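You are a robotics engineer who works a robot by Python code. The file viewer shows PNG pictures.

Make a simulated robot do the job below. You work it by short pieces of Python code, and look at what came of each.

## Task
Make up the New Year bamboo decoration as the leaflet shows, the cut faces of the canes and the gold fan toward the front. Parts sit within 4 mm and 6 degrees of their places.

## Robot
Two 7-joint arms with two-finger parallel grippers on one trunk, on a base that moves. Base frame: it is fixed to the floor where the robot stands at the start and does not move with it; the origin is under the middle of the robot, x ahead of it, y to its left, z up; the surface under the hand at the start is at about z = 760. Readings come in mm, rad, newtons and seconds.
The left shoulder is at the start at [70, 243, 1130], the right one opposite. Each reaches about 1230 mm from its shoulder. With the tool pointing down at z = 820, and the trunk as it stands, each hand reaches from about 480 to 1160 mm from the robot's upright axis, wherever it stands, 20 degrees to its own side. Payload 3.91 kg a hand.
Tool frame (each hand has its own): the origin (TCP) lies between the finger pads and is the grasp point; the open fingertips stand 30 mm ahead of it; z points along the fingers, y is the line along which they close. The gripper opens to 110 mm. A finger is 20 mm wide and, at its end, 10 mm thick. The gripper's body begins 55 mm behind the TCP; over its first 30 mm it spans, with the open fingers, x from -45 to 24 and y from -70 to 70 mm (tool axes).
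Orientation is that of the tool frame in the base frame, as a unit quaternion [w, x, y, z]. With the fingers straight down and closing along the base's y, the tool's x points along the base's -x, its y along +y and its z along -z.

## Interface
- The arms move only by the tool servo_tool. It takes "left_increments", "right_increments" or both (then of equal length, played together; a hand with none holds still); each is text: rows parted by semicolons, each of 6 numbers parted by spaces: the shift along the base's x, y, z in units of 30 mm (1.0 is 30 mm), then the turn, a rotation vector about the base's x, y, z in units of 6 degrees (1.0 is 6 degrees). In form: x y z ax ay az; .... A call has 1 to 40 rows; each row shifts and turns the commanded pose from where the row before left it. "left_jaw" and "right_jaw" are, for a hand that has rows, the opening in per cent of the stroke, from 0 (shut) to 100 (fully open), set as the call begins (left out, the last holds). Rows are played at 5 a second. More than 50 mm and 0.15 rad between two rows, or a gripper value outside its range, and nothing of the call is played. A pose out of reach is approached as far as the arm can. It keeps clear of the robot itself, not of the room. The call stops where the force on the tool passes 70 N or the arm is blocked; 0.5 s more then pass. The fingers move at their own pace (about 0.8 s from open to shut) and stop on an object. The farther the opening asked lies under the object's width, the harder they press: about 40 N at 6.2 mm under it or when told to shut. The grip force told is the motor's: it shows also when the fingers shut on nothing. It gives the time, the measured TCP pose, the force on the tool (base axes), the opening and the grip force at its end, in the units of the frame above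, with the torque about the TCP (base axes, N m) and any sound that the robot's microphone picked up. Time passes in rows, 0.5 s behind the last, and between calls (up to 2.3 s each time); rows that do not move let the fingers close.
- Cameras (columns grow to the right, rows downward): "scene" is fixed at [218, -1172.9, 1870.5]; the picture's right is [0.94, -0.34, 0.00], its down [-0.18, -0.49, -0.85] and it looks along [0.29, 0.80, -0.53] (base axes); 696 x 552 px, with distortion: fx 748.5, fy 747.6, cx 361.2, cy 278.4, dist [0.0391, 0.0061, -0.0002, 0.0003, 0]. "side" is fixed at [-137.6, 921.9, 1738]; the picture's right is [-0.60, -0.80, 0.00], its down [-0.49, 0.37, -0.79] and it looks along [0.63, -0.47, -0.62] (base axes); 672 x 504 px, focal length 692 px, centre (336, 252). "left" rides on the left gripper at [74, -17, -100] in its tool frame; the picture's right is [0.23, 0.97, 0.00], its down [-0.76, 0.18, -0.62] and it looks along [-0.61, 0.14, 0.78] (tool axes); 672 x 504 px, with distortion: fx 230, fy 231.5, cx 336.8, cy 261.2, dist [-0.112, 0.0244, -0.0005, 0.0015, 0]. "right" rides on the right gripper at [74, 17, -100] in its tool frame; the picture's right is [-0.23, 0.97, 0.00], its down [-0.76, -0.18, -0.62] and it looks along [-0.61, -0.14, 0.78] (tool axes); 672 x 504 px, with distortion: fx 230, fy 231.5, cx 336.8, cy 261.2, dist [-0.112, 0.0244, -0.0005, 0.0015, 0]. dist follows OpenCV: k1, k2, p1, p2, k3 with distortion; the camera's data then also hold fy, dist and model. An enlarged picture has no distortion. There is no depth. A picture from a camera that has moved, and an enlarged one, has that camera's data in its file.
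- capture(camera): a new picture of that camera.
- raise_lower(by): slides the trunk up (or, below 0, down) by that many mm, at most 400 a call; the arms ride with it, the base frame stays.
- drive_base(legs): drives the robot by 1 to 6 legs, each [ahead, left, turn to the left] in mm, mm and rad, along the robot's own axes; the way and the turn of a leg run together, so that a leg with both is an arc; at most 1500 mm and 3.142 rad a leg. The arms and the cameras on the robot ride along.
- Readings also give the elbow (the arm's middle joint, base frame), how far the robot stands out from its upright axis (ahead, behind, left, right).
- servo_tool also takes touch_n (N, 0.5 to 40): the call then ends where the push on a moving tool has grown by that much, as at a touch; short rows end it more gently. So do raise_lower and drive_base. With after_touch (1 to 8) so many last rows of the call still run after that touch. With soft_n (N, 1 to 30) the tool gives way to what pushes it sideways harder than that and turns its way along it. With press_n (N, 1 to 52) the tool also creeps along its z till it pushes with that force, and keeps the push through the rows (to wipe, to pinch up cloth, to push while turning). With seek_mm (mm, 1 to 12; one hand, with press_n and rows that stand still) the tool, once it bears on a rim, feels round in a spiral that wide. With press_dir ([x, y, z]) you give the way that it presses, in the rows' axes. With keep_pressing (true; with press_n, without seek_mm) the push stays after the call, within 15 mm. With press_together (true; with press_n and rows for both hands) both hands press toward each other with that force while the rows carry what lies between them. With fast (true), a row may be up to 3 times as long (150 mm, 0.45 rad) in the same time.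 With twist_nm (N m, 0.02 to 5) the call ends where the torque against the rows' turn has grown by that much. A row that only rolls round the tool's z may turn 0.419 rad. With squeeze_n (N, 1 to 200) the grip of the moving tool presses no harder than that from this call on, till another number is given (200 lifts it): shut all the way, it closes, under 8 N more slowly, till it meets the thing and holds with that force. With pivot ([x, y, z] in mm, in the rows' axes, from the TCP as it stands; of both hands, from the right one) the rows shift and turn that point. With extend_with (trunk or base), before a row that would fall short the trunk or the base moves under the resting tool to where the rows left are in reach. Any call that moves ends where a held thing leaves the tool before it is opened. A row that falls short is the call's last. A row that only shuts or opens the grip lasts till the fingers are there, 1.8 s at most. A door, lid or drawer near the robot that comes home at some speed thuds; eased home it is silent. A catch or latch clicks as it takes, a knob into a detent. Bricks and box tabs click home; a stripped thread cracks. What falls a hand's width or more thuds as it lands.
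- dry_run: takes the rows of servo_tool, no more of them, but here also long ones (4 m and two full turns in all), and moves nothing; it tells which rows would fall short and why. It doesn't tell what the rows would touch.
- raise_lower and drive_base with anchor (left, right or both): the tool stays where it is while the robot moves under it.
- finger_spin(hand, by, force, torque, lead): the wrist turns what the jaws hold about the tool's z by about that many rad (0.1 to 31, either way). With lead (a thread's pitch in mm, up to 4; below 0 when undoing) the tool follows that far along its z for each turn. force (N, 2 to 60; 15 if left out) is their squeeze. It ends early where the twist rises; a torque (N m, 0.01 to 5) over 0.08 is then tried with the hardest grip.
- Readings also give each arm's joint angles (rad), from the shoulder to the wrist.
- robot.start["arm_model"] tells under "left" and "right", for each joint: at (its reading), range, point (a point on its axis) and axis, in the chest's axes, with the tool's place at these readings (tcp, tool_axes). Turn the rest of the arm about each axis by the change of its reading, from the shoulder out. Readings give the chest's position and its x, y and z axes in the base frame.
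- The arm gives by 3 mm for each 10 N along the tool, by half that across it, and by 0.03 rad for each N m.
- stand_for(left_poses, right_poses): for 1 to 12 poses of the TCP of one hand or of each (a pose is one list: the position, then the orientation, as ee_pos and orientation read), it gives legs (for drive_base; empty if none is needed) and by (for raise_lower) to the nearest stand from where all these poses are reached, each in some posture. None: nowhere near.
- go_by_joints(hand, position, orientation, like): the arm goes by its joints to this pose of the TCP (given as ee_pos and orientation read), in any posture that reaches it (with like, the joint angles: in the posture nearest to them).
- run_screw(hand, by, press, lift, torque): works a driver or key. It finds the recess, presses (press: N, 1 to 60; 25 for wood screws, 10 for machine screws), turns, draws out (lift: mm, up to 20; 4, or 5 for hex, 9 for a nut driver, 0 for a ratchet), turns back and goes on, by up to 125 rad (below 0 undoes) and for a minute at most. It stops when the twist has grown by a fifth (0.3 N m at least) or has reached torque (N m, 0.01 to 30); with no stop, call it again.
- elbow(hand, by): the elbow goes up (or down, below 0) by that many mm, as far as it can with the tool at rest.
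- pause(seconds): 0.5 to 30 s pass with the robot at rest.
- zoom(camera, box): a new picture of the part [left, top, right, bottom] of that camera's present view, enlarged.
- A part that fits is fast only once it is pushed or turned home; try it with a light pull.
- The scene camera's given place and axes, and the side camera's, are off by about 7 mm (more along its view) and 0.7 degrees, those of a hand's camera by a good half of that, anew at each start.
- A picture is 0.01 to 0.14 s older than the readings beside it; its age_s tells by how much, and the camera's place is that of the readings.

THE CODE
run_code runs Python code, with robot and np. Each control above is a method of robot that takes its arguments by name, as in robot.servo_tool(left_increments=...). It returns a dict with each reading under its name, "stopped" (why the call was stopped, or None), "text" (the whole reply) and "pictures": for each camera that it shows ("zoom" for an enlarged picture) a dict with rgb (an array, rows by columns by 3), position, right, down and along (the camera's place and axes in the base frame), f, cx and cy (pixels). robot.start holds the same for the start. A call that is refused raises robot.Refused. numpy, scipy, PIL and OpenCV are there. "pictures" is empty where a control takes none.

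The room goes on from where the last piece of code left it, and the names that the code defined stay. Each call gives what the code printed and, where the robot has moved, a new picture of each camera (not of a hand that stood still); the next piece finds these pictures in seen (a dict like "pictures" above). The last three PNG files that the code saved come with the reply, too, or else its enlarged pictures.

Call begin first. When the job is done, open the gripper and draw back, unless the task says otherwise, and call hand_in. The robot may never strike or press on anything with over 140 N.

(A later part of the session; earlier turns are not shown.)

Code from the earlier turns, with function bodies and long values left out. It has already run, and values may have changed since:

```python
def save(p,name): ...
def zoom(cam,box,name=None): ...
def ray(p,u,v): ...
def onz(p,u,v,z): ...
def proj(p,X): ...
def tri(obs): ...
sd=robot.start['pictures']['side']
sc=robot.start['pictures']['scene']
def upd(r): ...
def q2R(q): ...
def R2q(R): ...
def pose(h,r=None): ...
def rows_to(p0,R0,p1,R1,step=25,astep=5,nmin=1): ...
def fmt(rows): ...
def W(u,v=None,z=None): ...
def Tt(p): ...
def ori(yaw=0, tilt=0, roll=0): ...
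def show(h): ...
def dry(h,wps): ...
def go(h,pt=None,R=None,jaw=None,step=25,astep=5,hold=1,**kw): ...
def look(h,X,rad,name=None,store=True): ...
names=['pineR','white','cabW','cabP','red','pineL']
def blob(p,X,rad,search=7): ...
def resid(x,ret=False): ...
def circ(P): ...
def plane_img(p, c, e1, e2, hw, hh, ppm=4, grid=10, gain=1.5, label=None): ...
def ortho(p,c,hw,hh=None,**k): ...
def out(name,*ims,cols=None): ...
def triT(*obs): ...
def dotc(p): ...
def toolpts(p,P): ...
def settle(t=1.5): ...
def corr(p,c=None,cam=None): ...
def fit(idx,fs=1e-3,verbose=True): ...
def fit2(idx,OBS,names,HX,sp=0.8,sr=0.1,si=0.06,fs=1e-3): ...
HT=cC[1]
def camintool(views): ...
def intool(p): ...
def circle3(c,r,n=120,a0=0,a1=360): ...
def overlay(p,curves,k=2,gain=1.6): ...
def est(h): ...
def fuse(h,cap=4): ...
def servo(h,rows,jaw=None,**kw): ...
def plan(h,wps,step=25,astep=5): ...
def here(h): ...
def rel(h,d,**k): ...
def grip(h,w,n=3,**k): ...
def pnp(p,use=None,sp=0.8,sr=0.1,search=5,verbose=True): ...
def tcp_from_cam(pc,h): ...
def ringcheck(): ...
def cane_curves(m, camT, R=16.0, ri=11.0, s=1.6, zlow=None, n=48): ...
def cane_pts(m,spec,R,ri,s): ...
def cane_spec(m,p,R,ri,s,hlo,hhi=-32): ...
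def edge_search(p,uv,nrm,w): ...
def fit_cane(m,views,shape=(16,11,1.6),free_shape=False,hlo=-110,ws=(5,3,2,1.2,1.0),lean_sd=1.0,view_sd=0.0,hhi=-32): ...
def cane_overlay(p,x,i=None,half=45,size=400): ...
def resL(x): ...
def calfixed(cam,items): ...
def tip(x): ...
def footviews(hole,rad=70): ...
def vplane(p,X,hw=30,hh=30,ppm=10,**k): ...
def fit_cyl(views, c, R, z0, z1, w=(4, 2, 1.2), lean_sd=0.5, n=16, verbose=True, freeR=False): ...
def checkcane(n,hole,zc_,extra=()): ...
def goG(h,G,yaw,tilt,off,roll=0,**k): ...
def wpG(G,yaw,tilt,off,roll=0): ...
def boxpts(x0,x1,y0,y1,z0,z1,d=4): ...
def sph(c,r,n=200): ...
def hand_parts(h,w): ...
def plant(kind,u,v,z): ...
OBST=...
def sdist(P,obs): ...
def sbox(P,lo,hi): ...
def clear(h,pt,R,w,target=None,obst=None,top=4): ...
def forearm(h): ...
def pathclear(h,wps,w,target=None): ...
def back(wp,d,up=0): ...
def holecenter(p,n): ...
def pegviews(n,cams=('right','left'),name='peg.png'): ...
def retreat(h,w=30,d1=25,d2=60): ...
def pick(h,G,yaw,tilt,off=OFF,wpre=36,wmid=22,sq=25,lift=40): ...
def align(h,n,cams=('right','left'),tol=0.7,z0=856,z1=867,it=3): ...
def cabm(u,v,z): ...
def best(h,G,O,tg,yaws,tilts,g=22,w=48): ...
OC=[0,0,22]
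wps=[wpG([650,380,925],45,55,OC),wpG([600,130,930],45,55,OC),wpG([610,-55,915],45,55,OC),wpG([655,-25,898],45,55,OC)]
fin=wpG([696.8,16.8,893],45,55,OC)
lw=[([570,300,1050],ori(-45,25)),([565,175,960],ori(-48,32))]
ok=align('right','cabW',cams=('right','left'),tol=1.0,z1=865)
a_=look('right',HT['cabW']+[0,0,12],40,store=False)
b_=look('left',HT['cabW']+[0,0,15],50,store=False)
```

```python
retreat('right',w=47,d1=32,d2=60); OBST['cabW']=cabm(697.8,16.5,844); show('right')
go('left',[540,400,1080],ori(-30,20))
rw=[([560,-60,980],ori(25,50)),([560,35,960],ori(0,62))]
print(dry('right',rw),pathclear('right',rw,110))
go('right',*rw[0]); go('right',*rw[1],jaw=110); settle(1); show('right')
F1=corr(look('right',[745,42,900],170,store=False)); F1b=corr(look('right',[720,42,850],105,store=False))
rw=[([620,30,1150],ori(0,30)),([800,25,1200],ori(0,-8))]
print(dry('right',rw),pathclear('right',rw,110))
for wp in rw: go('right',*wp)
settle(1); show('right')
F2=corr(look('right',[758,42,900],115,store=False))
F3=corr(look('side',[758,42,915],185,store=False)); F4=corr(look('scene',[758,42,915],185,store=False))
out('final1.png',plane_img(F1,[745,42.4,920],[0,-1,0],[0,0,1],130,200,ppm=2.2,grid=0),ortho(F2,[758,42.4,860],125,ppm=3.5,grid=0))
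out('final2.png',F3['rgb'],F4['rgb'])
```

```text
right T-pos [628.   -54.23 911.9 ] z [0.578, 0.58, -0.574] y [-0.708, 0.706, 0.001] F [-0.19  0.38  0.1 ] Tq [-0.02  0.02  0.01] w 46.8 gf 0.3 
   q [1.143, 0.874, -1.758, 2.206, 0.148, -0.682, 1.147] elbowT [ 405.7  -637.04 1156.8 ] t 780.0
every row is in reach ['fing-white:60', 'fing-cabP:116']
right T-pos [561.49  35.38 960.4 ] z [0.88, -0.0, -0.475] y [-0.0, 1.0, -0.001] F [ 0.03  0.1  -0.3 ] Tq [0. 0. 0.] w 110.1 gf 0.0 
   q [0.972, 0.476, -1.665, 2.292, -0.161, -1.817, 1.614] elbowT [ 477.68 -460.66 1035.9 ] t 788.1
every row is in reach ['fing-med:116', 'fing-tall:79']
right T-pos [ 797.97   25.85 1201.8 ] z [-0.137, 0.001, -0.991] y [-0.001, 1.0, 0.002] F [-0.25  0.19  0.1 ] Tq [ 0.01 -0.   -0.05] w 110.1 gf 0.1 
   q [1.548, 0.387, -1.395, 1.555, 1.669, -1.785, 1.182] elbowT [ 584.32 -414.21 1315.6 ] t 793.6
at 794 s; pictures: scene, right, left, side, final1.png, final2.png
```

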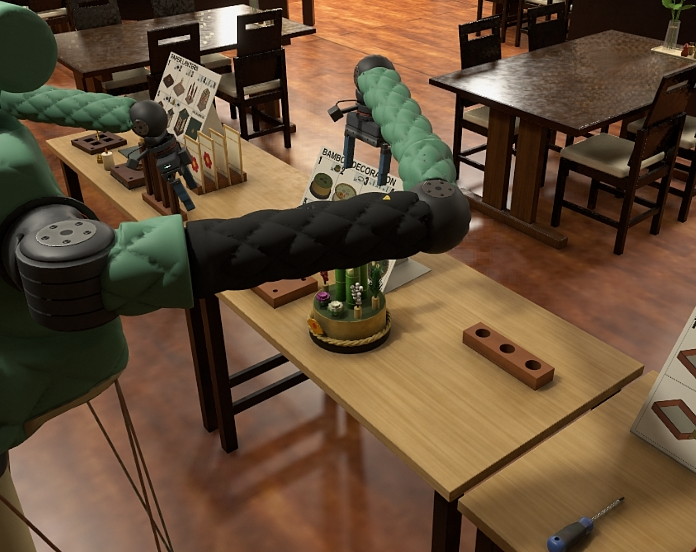

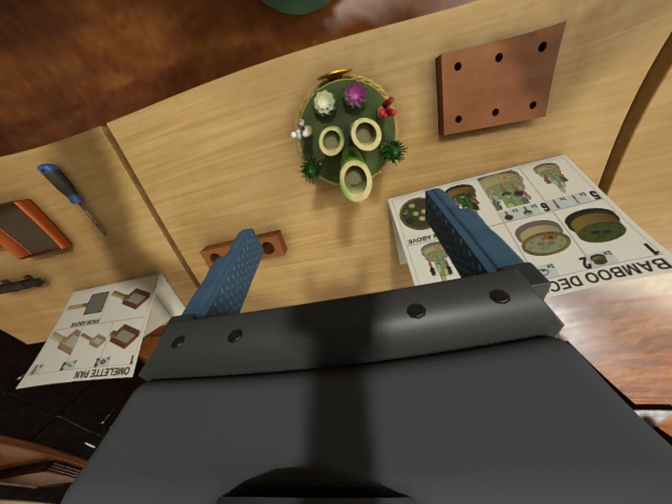

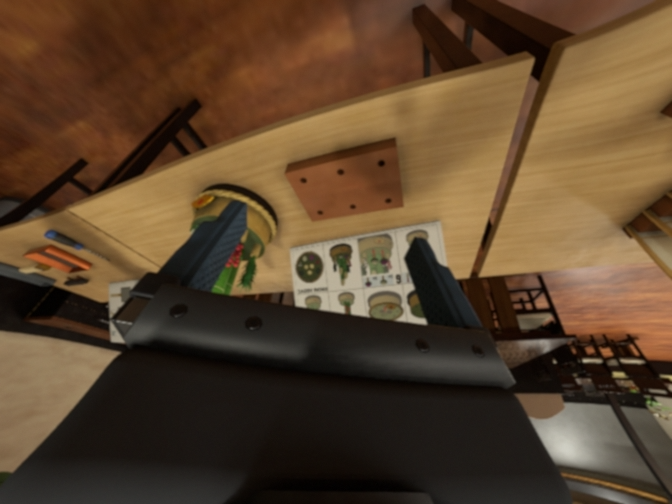

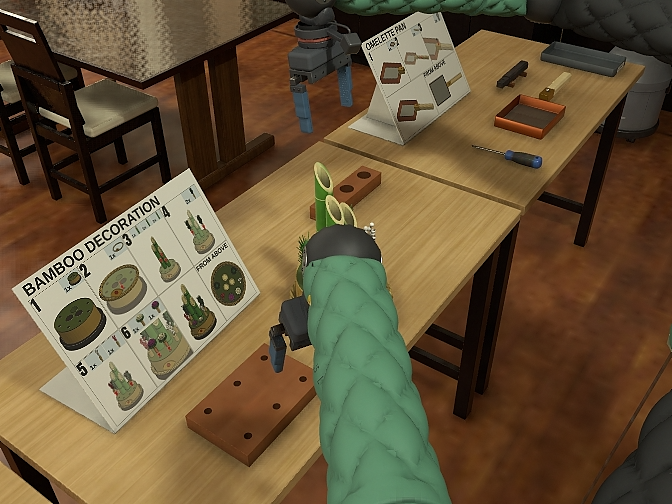

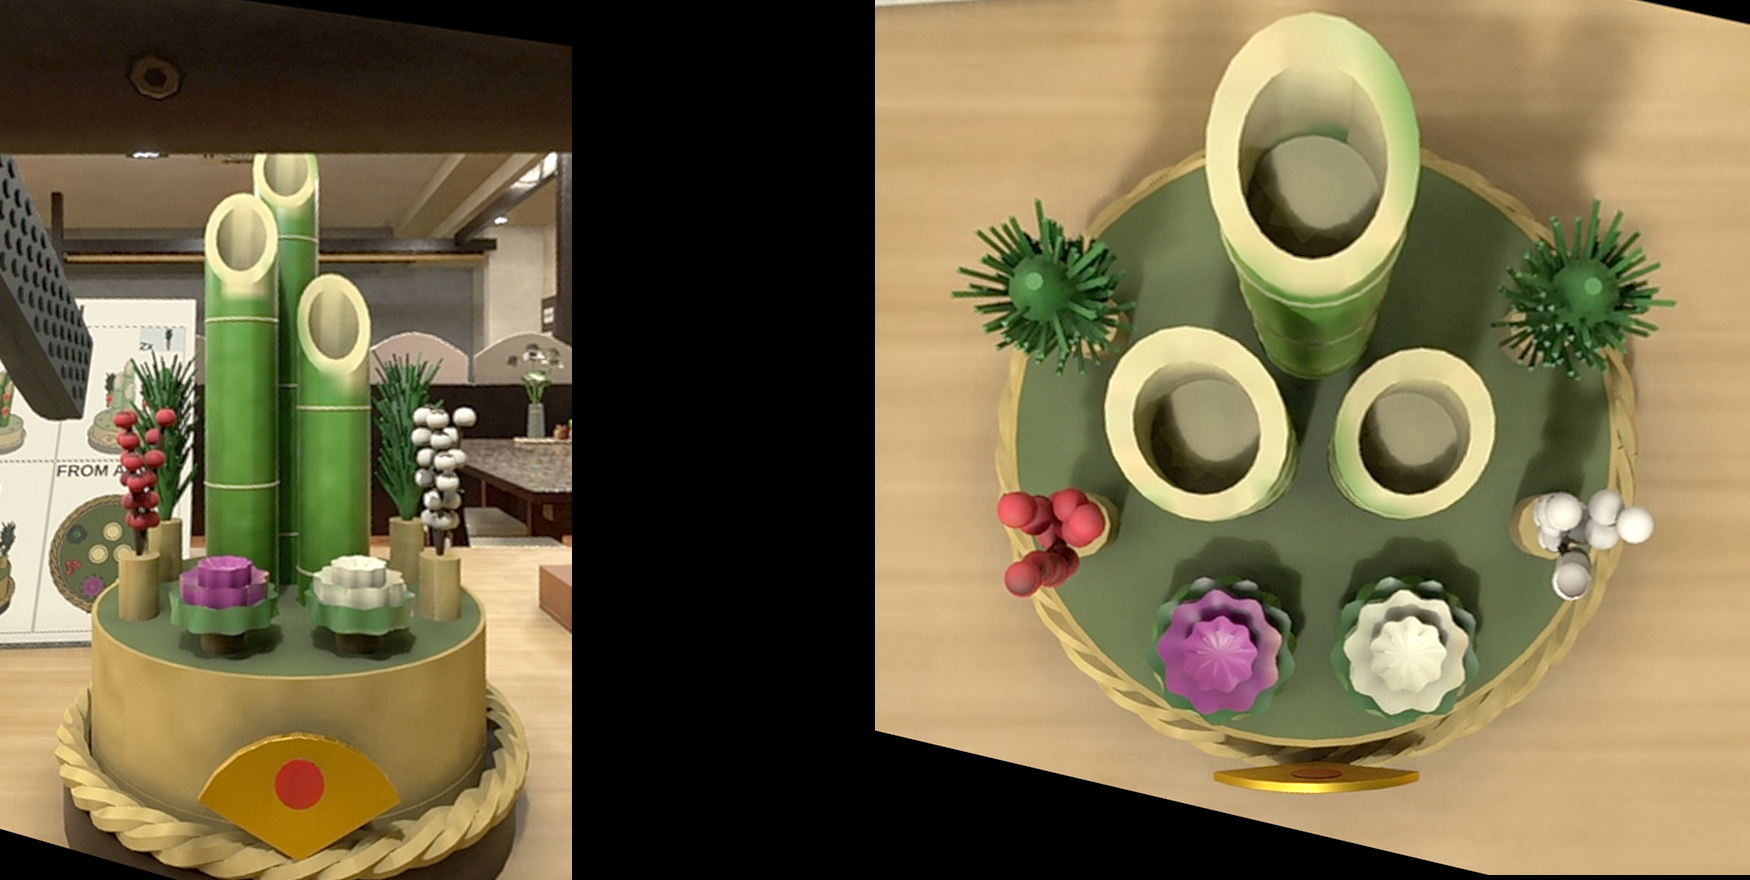

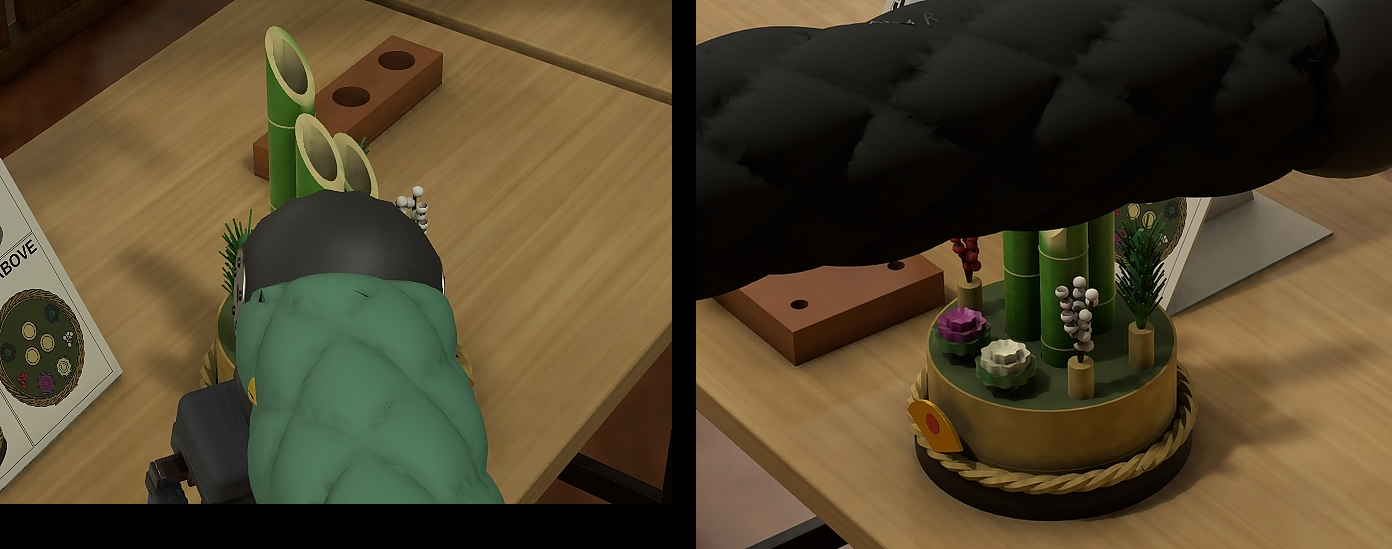

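```python
for n,hole,zc_ in (('tall','tall',1058.7),('med','left',1014),('short','right',974.2)):
    Xc=np.r_[HT[hole][:2],zc_]; a_=corr(look('right',Xc,45,store=False)); b_=corr(look('side',Xc,45,store=False))
    print(n); fit_cane(np.r_[Xc,180,0,0],[a_,b_],shape=(17,11.9,1.5),lean_sd=0.5,view_sd=0.7,hlo=-45,hhi=-30,ws=(3,2,1.2,1))
go('right',[640,-100,1200],ori(10,0)); go('right',[600,-380,1150],ori(0,0))
go('left',[560,560,1150],ori(-20,5)); settle(1); show('right'); show('left')
G3=corr(look('side',[758,42,915],185,store=False)); G4=corr(look('scene',[758,42,915],185,store=False))
G5=corr(look('scene',[758,42,830],115,store=False))
cur=[circle3([758,42.4,791],98.5)]+[circle3(HT[n],9,30) for n in names]
out('final3.png',G3['rgb'],G4['rgb'])
out('final4.png',overlay(G5,cur))
n_=robot.capture(camera='side')['pictures']['side']['rgb']; m_=robot.capture(camera='scene')['pictures']['scene']['rgb']
out('diff.png',np.clip(np.abs(n_.astype(int)-sd['rgb'])*3,0,255).astype(np.uint8),np.clip(np.abs(m_.astype(int)-sc['rgb'])*3,0,255).astype(np.uint8))
```

```text
tall
  fit [ 794.65   41.5  1058.6   179.39    0.41   -0.56   17.     11.9     1.5 ] n 203 med 0.08 offs [-0.5  0.1 -0.3  0.5 -0.1  0.3]
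med
  fit [ 754.18   63.55 1013.91  179.44    0.34   -0.27   17.     11.9     1.5 ] n 194 med 0.07 offs [-0.5 -0.  -0.2  0.5  0.   0.2]
short
  fit [754.22  20.01 973.29 179.66   0.39  -0.03  17.    11.9    1.5 ] n 165 med 0.08 offs [-0.7  0.2 -0.3  0.6 -0.2  0.3]
right T-pos [ 599.33 -380.08 1147.8 ] z [0.003, 0.006, -1.0] y [-0.002, 1.0, 0.006] F [-0.25  0.19  0.2 ] Tq [-0.   -0.01 -0.01] w 110.1 gf 0.1 
   q [1.419, 1.278, -1.353, 2.197, 1.576, -1.648, 0.908] elbowT [ 258.6  -751.18 1298.8 ] t 803.3
left T-pos [ 562.48  558.09 1150.2 ] z [0.081, -0.034, -0.996] y [0.346, 0.938, -0.004] F [ 0.16 -0.47  0.8 ] Tq [ 0.01 -0.    0.01] w 110.0 gf 0.0 
   q [0.909, 1.623, -0.883, 2.135, 1.597, -1.485, 0.173] elbowT [  88.31  784.86 1338.4 ] t 803.3
at 803 s; pictures: scene, right, left, side, final3.png, final4.png, diff.png
```

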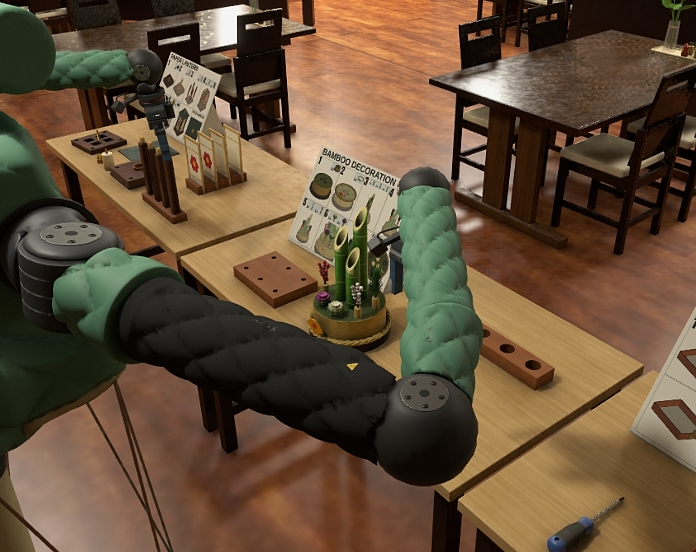

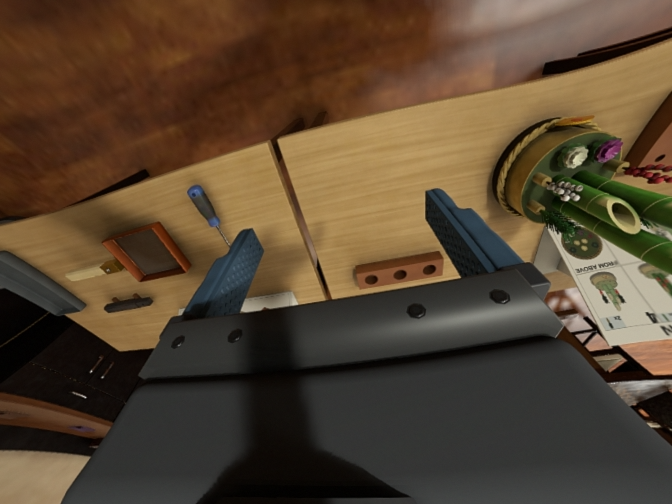

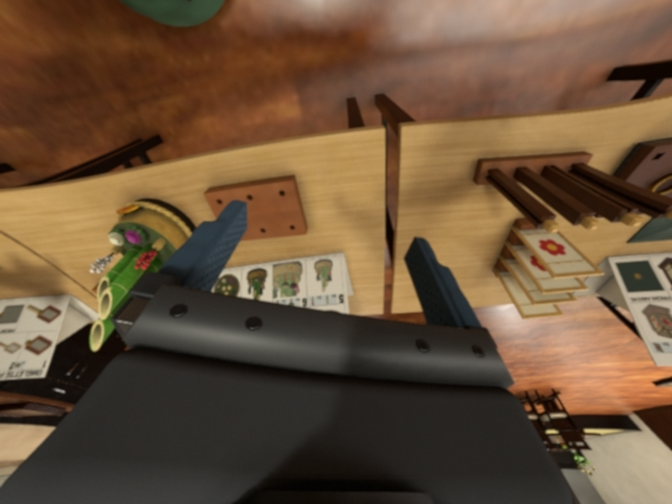

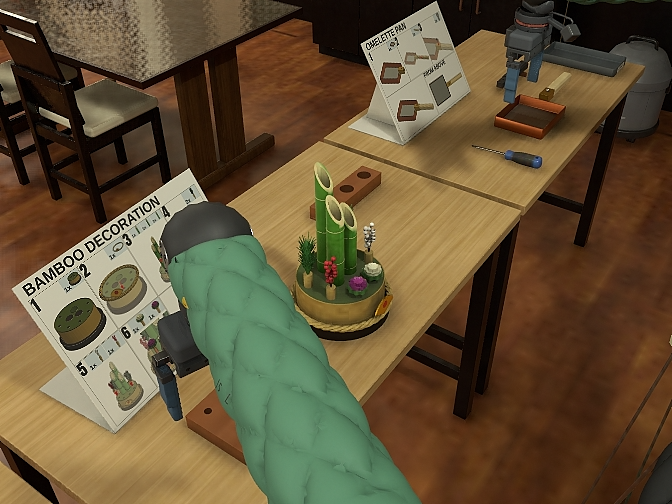

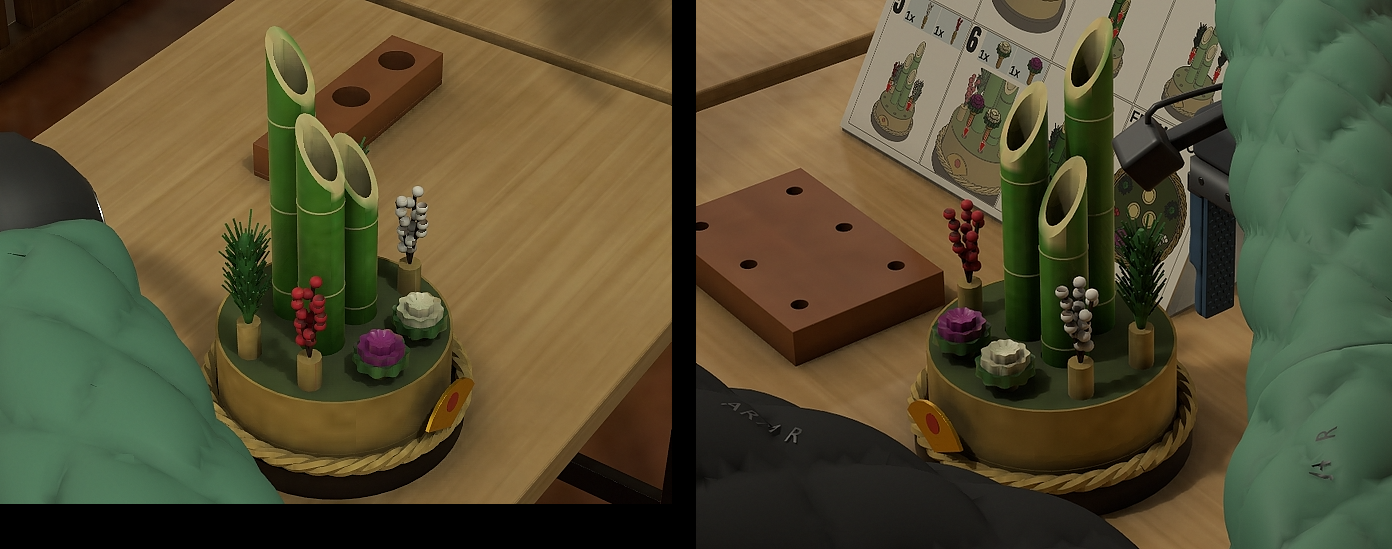

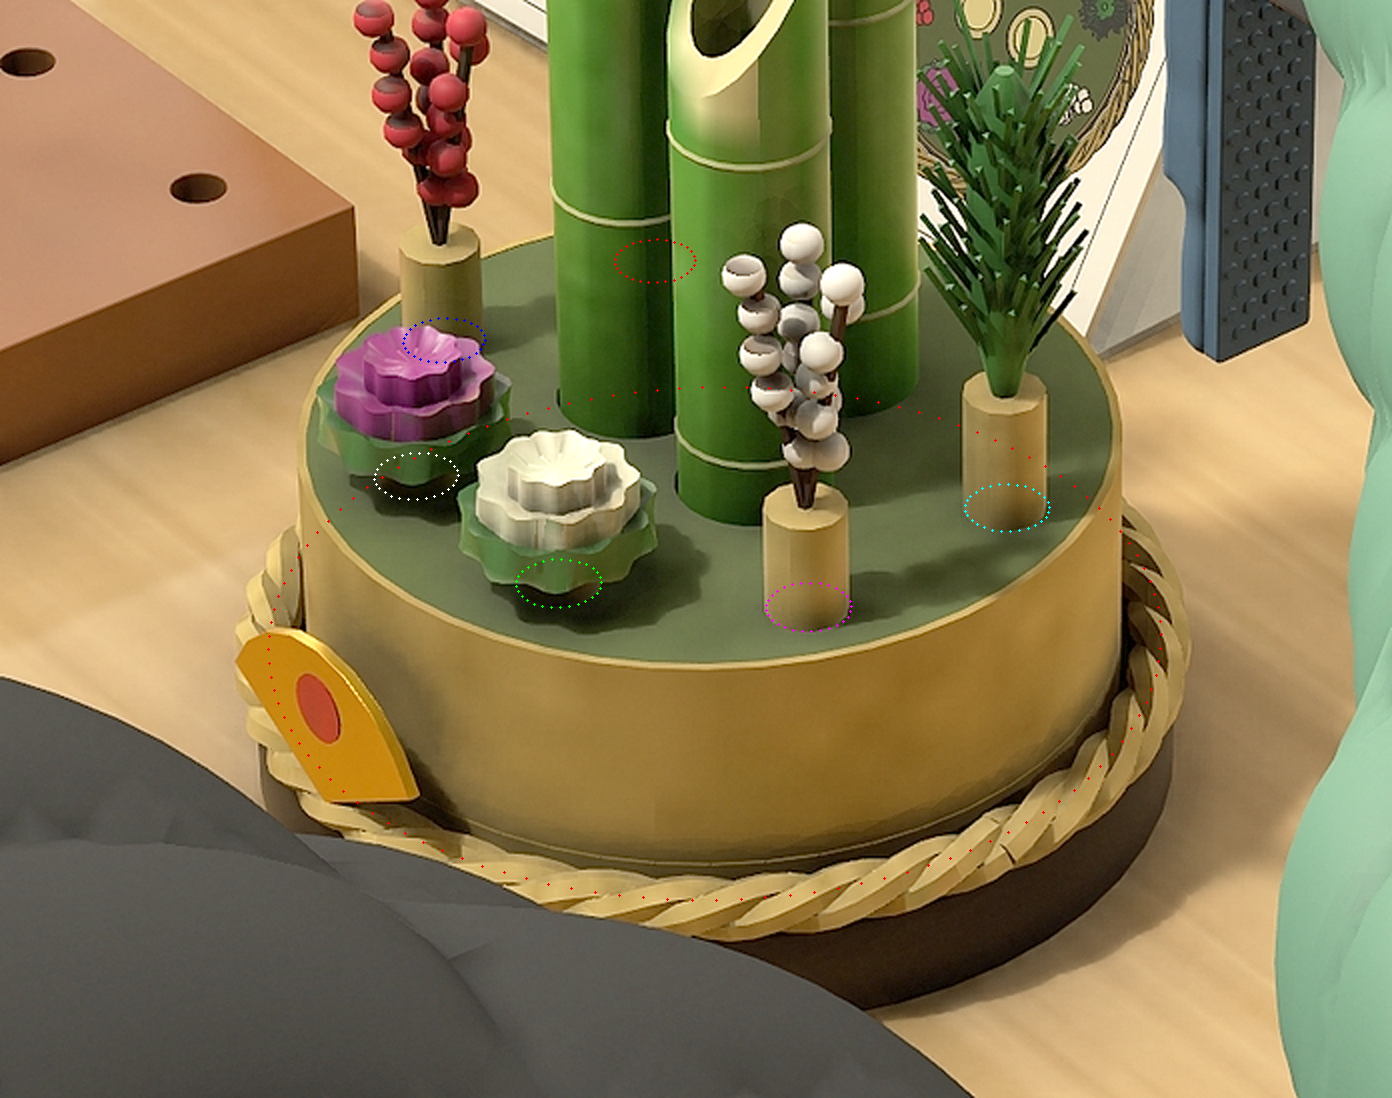

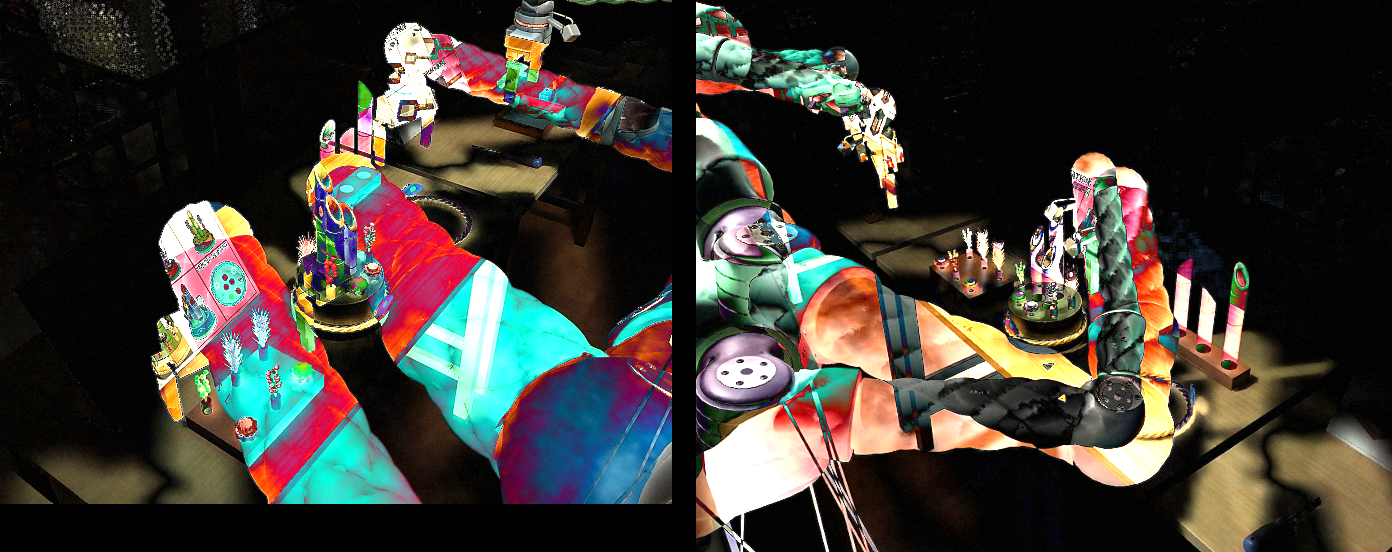

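Request:
hand_in()

```text
Handed in.
```

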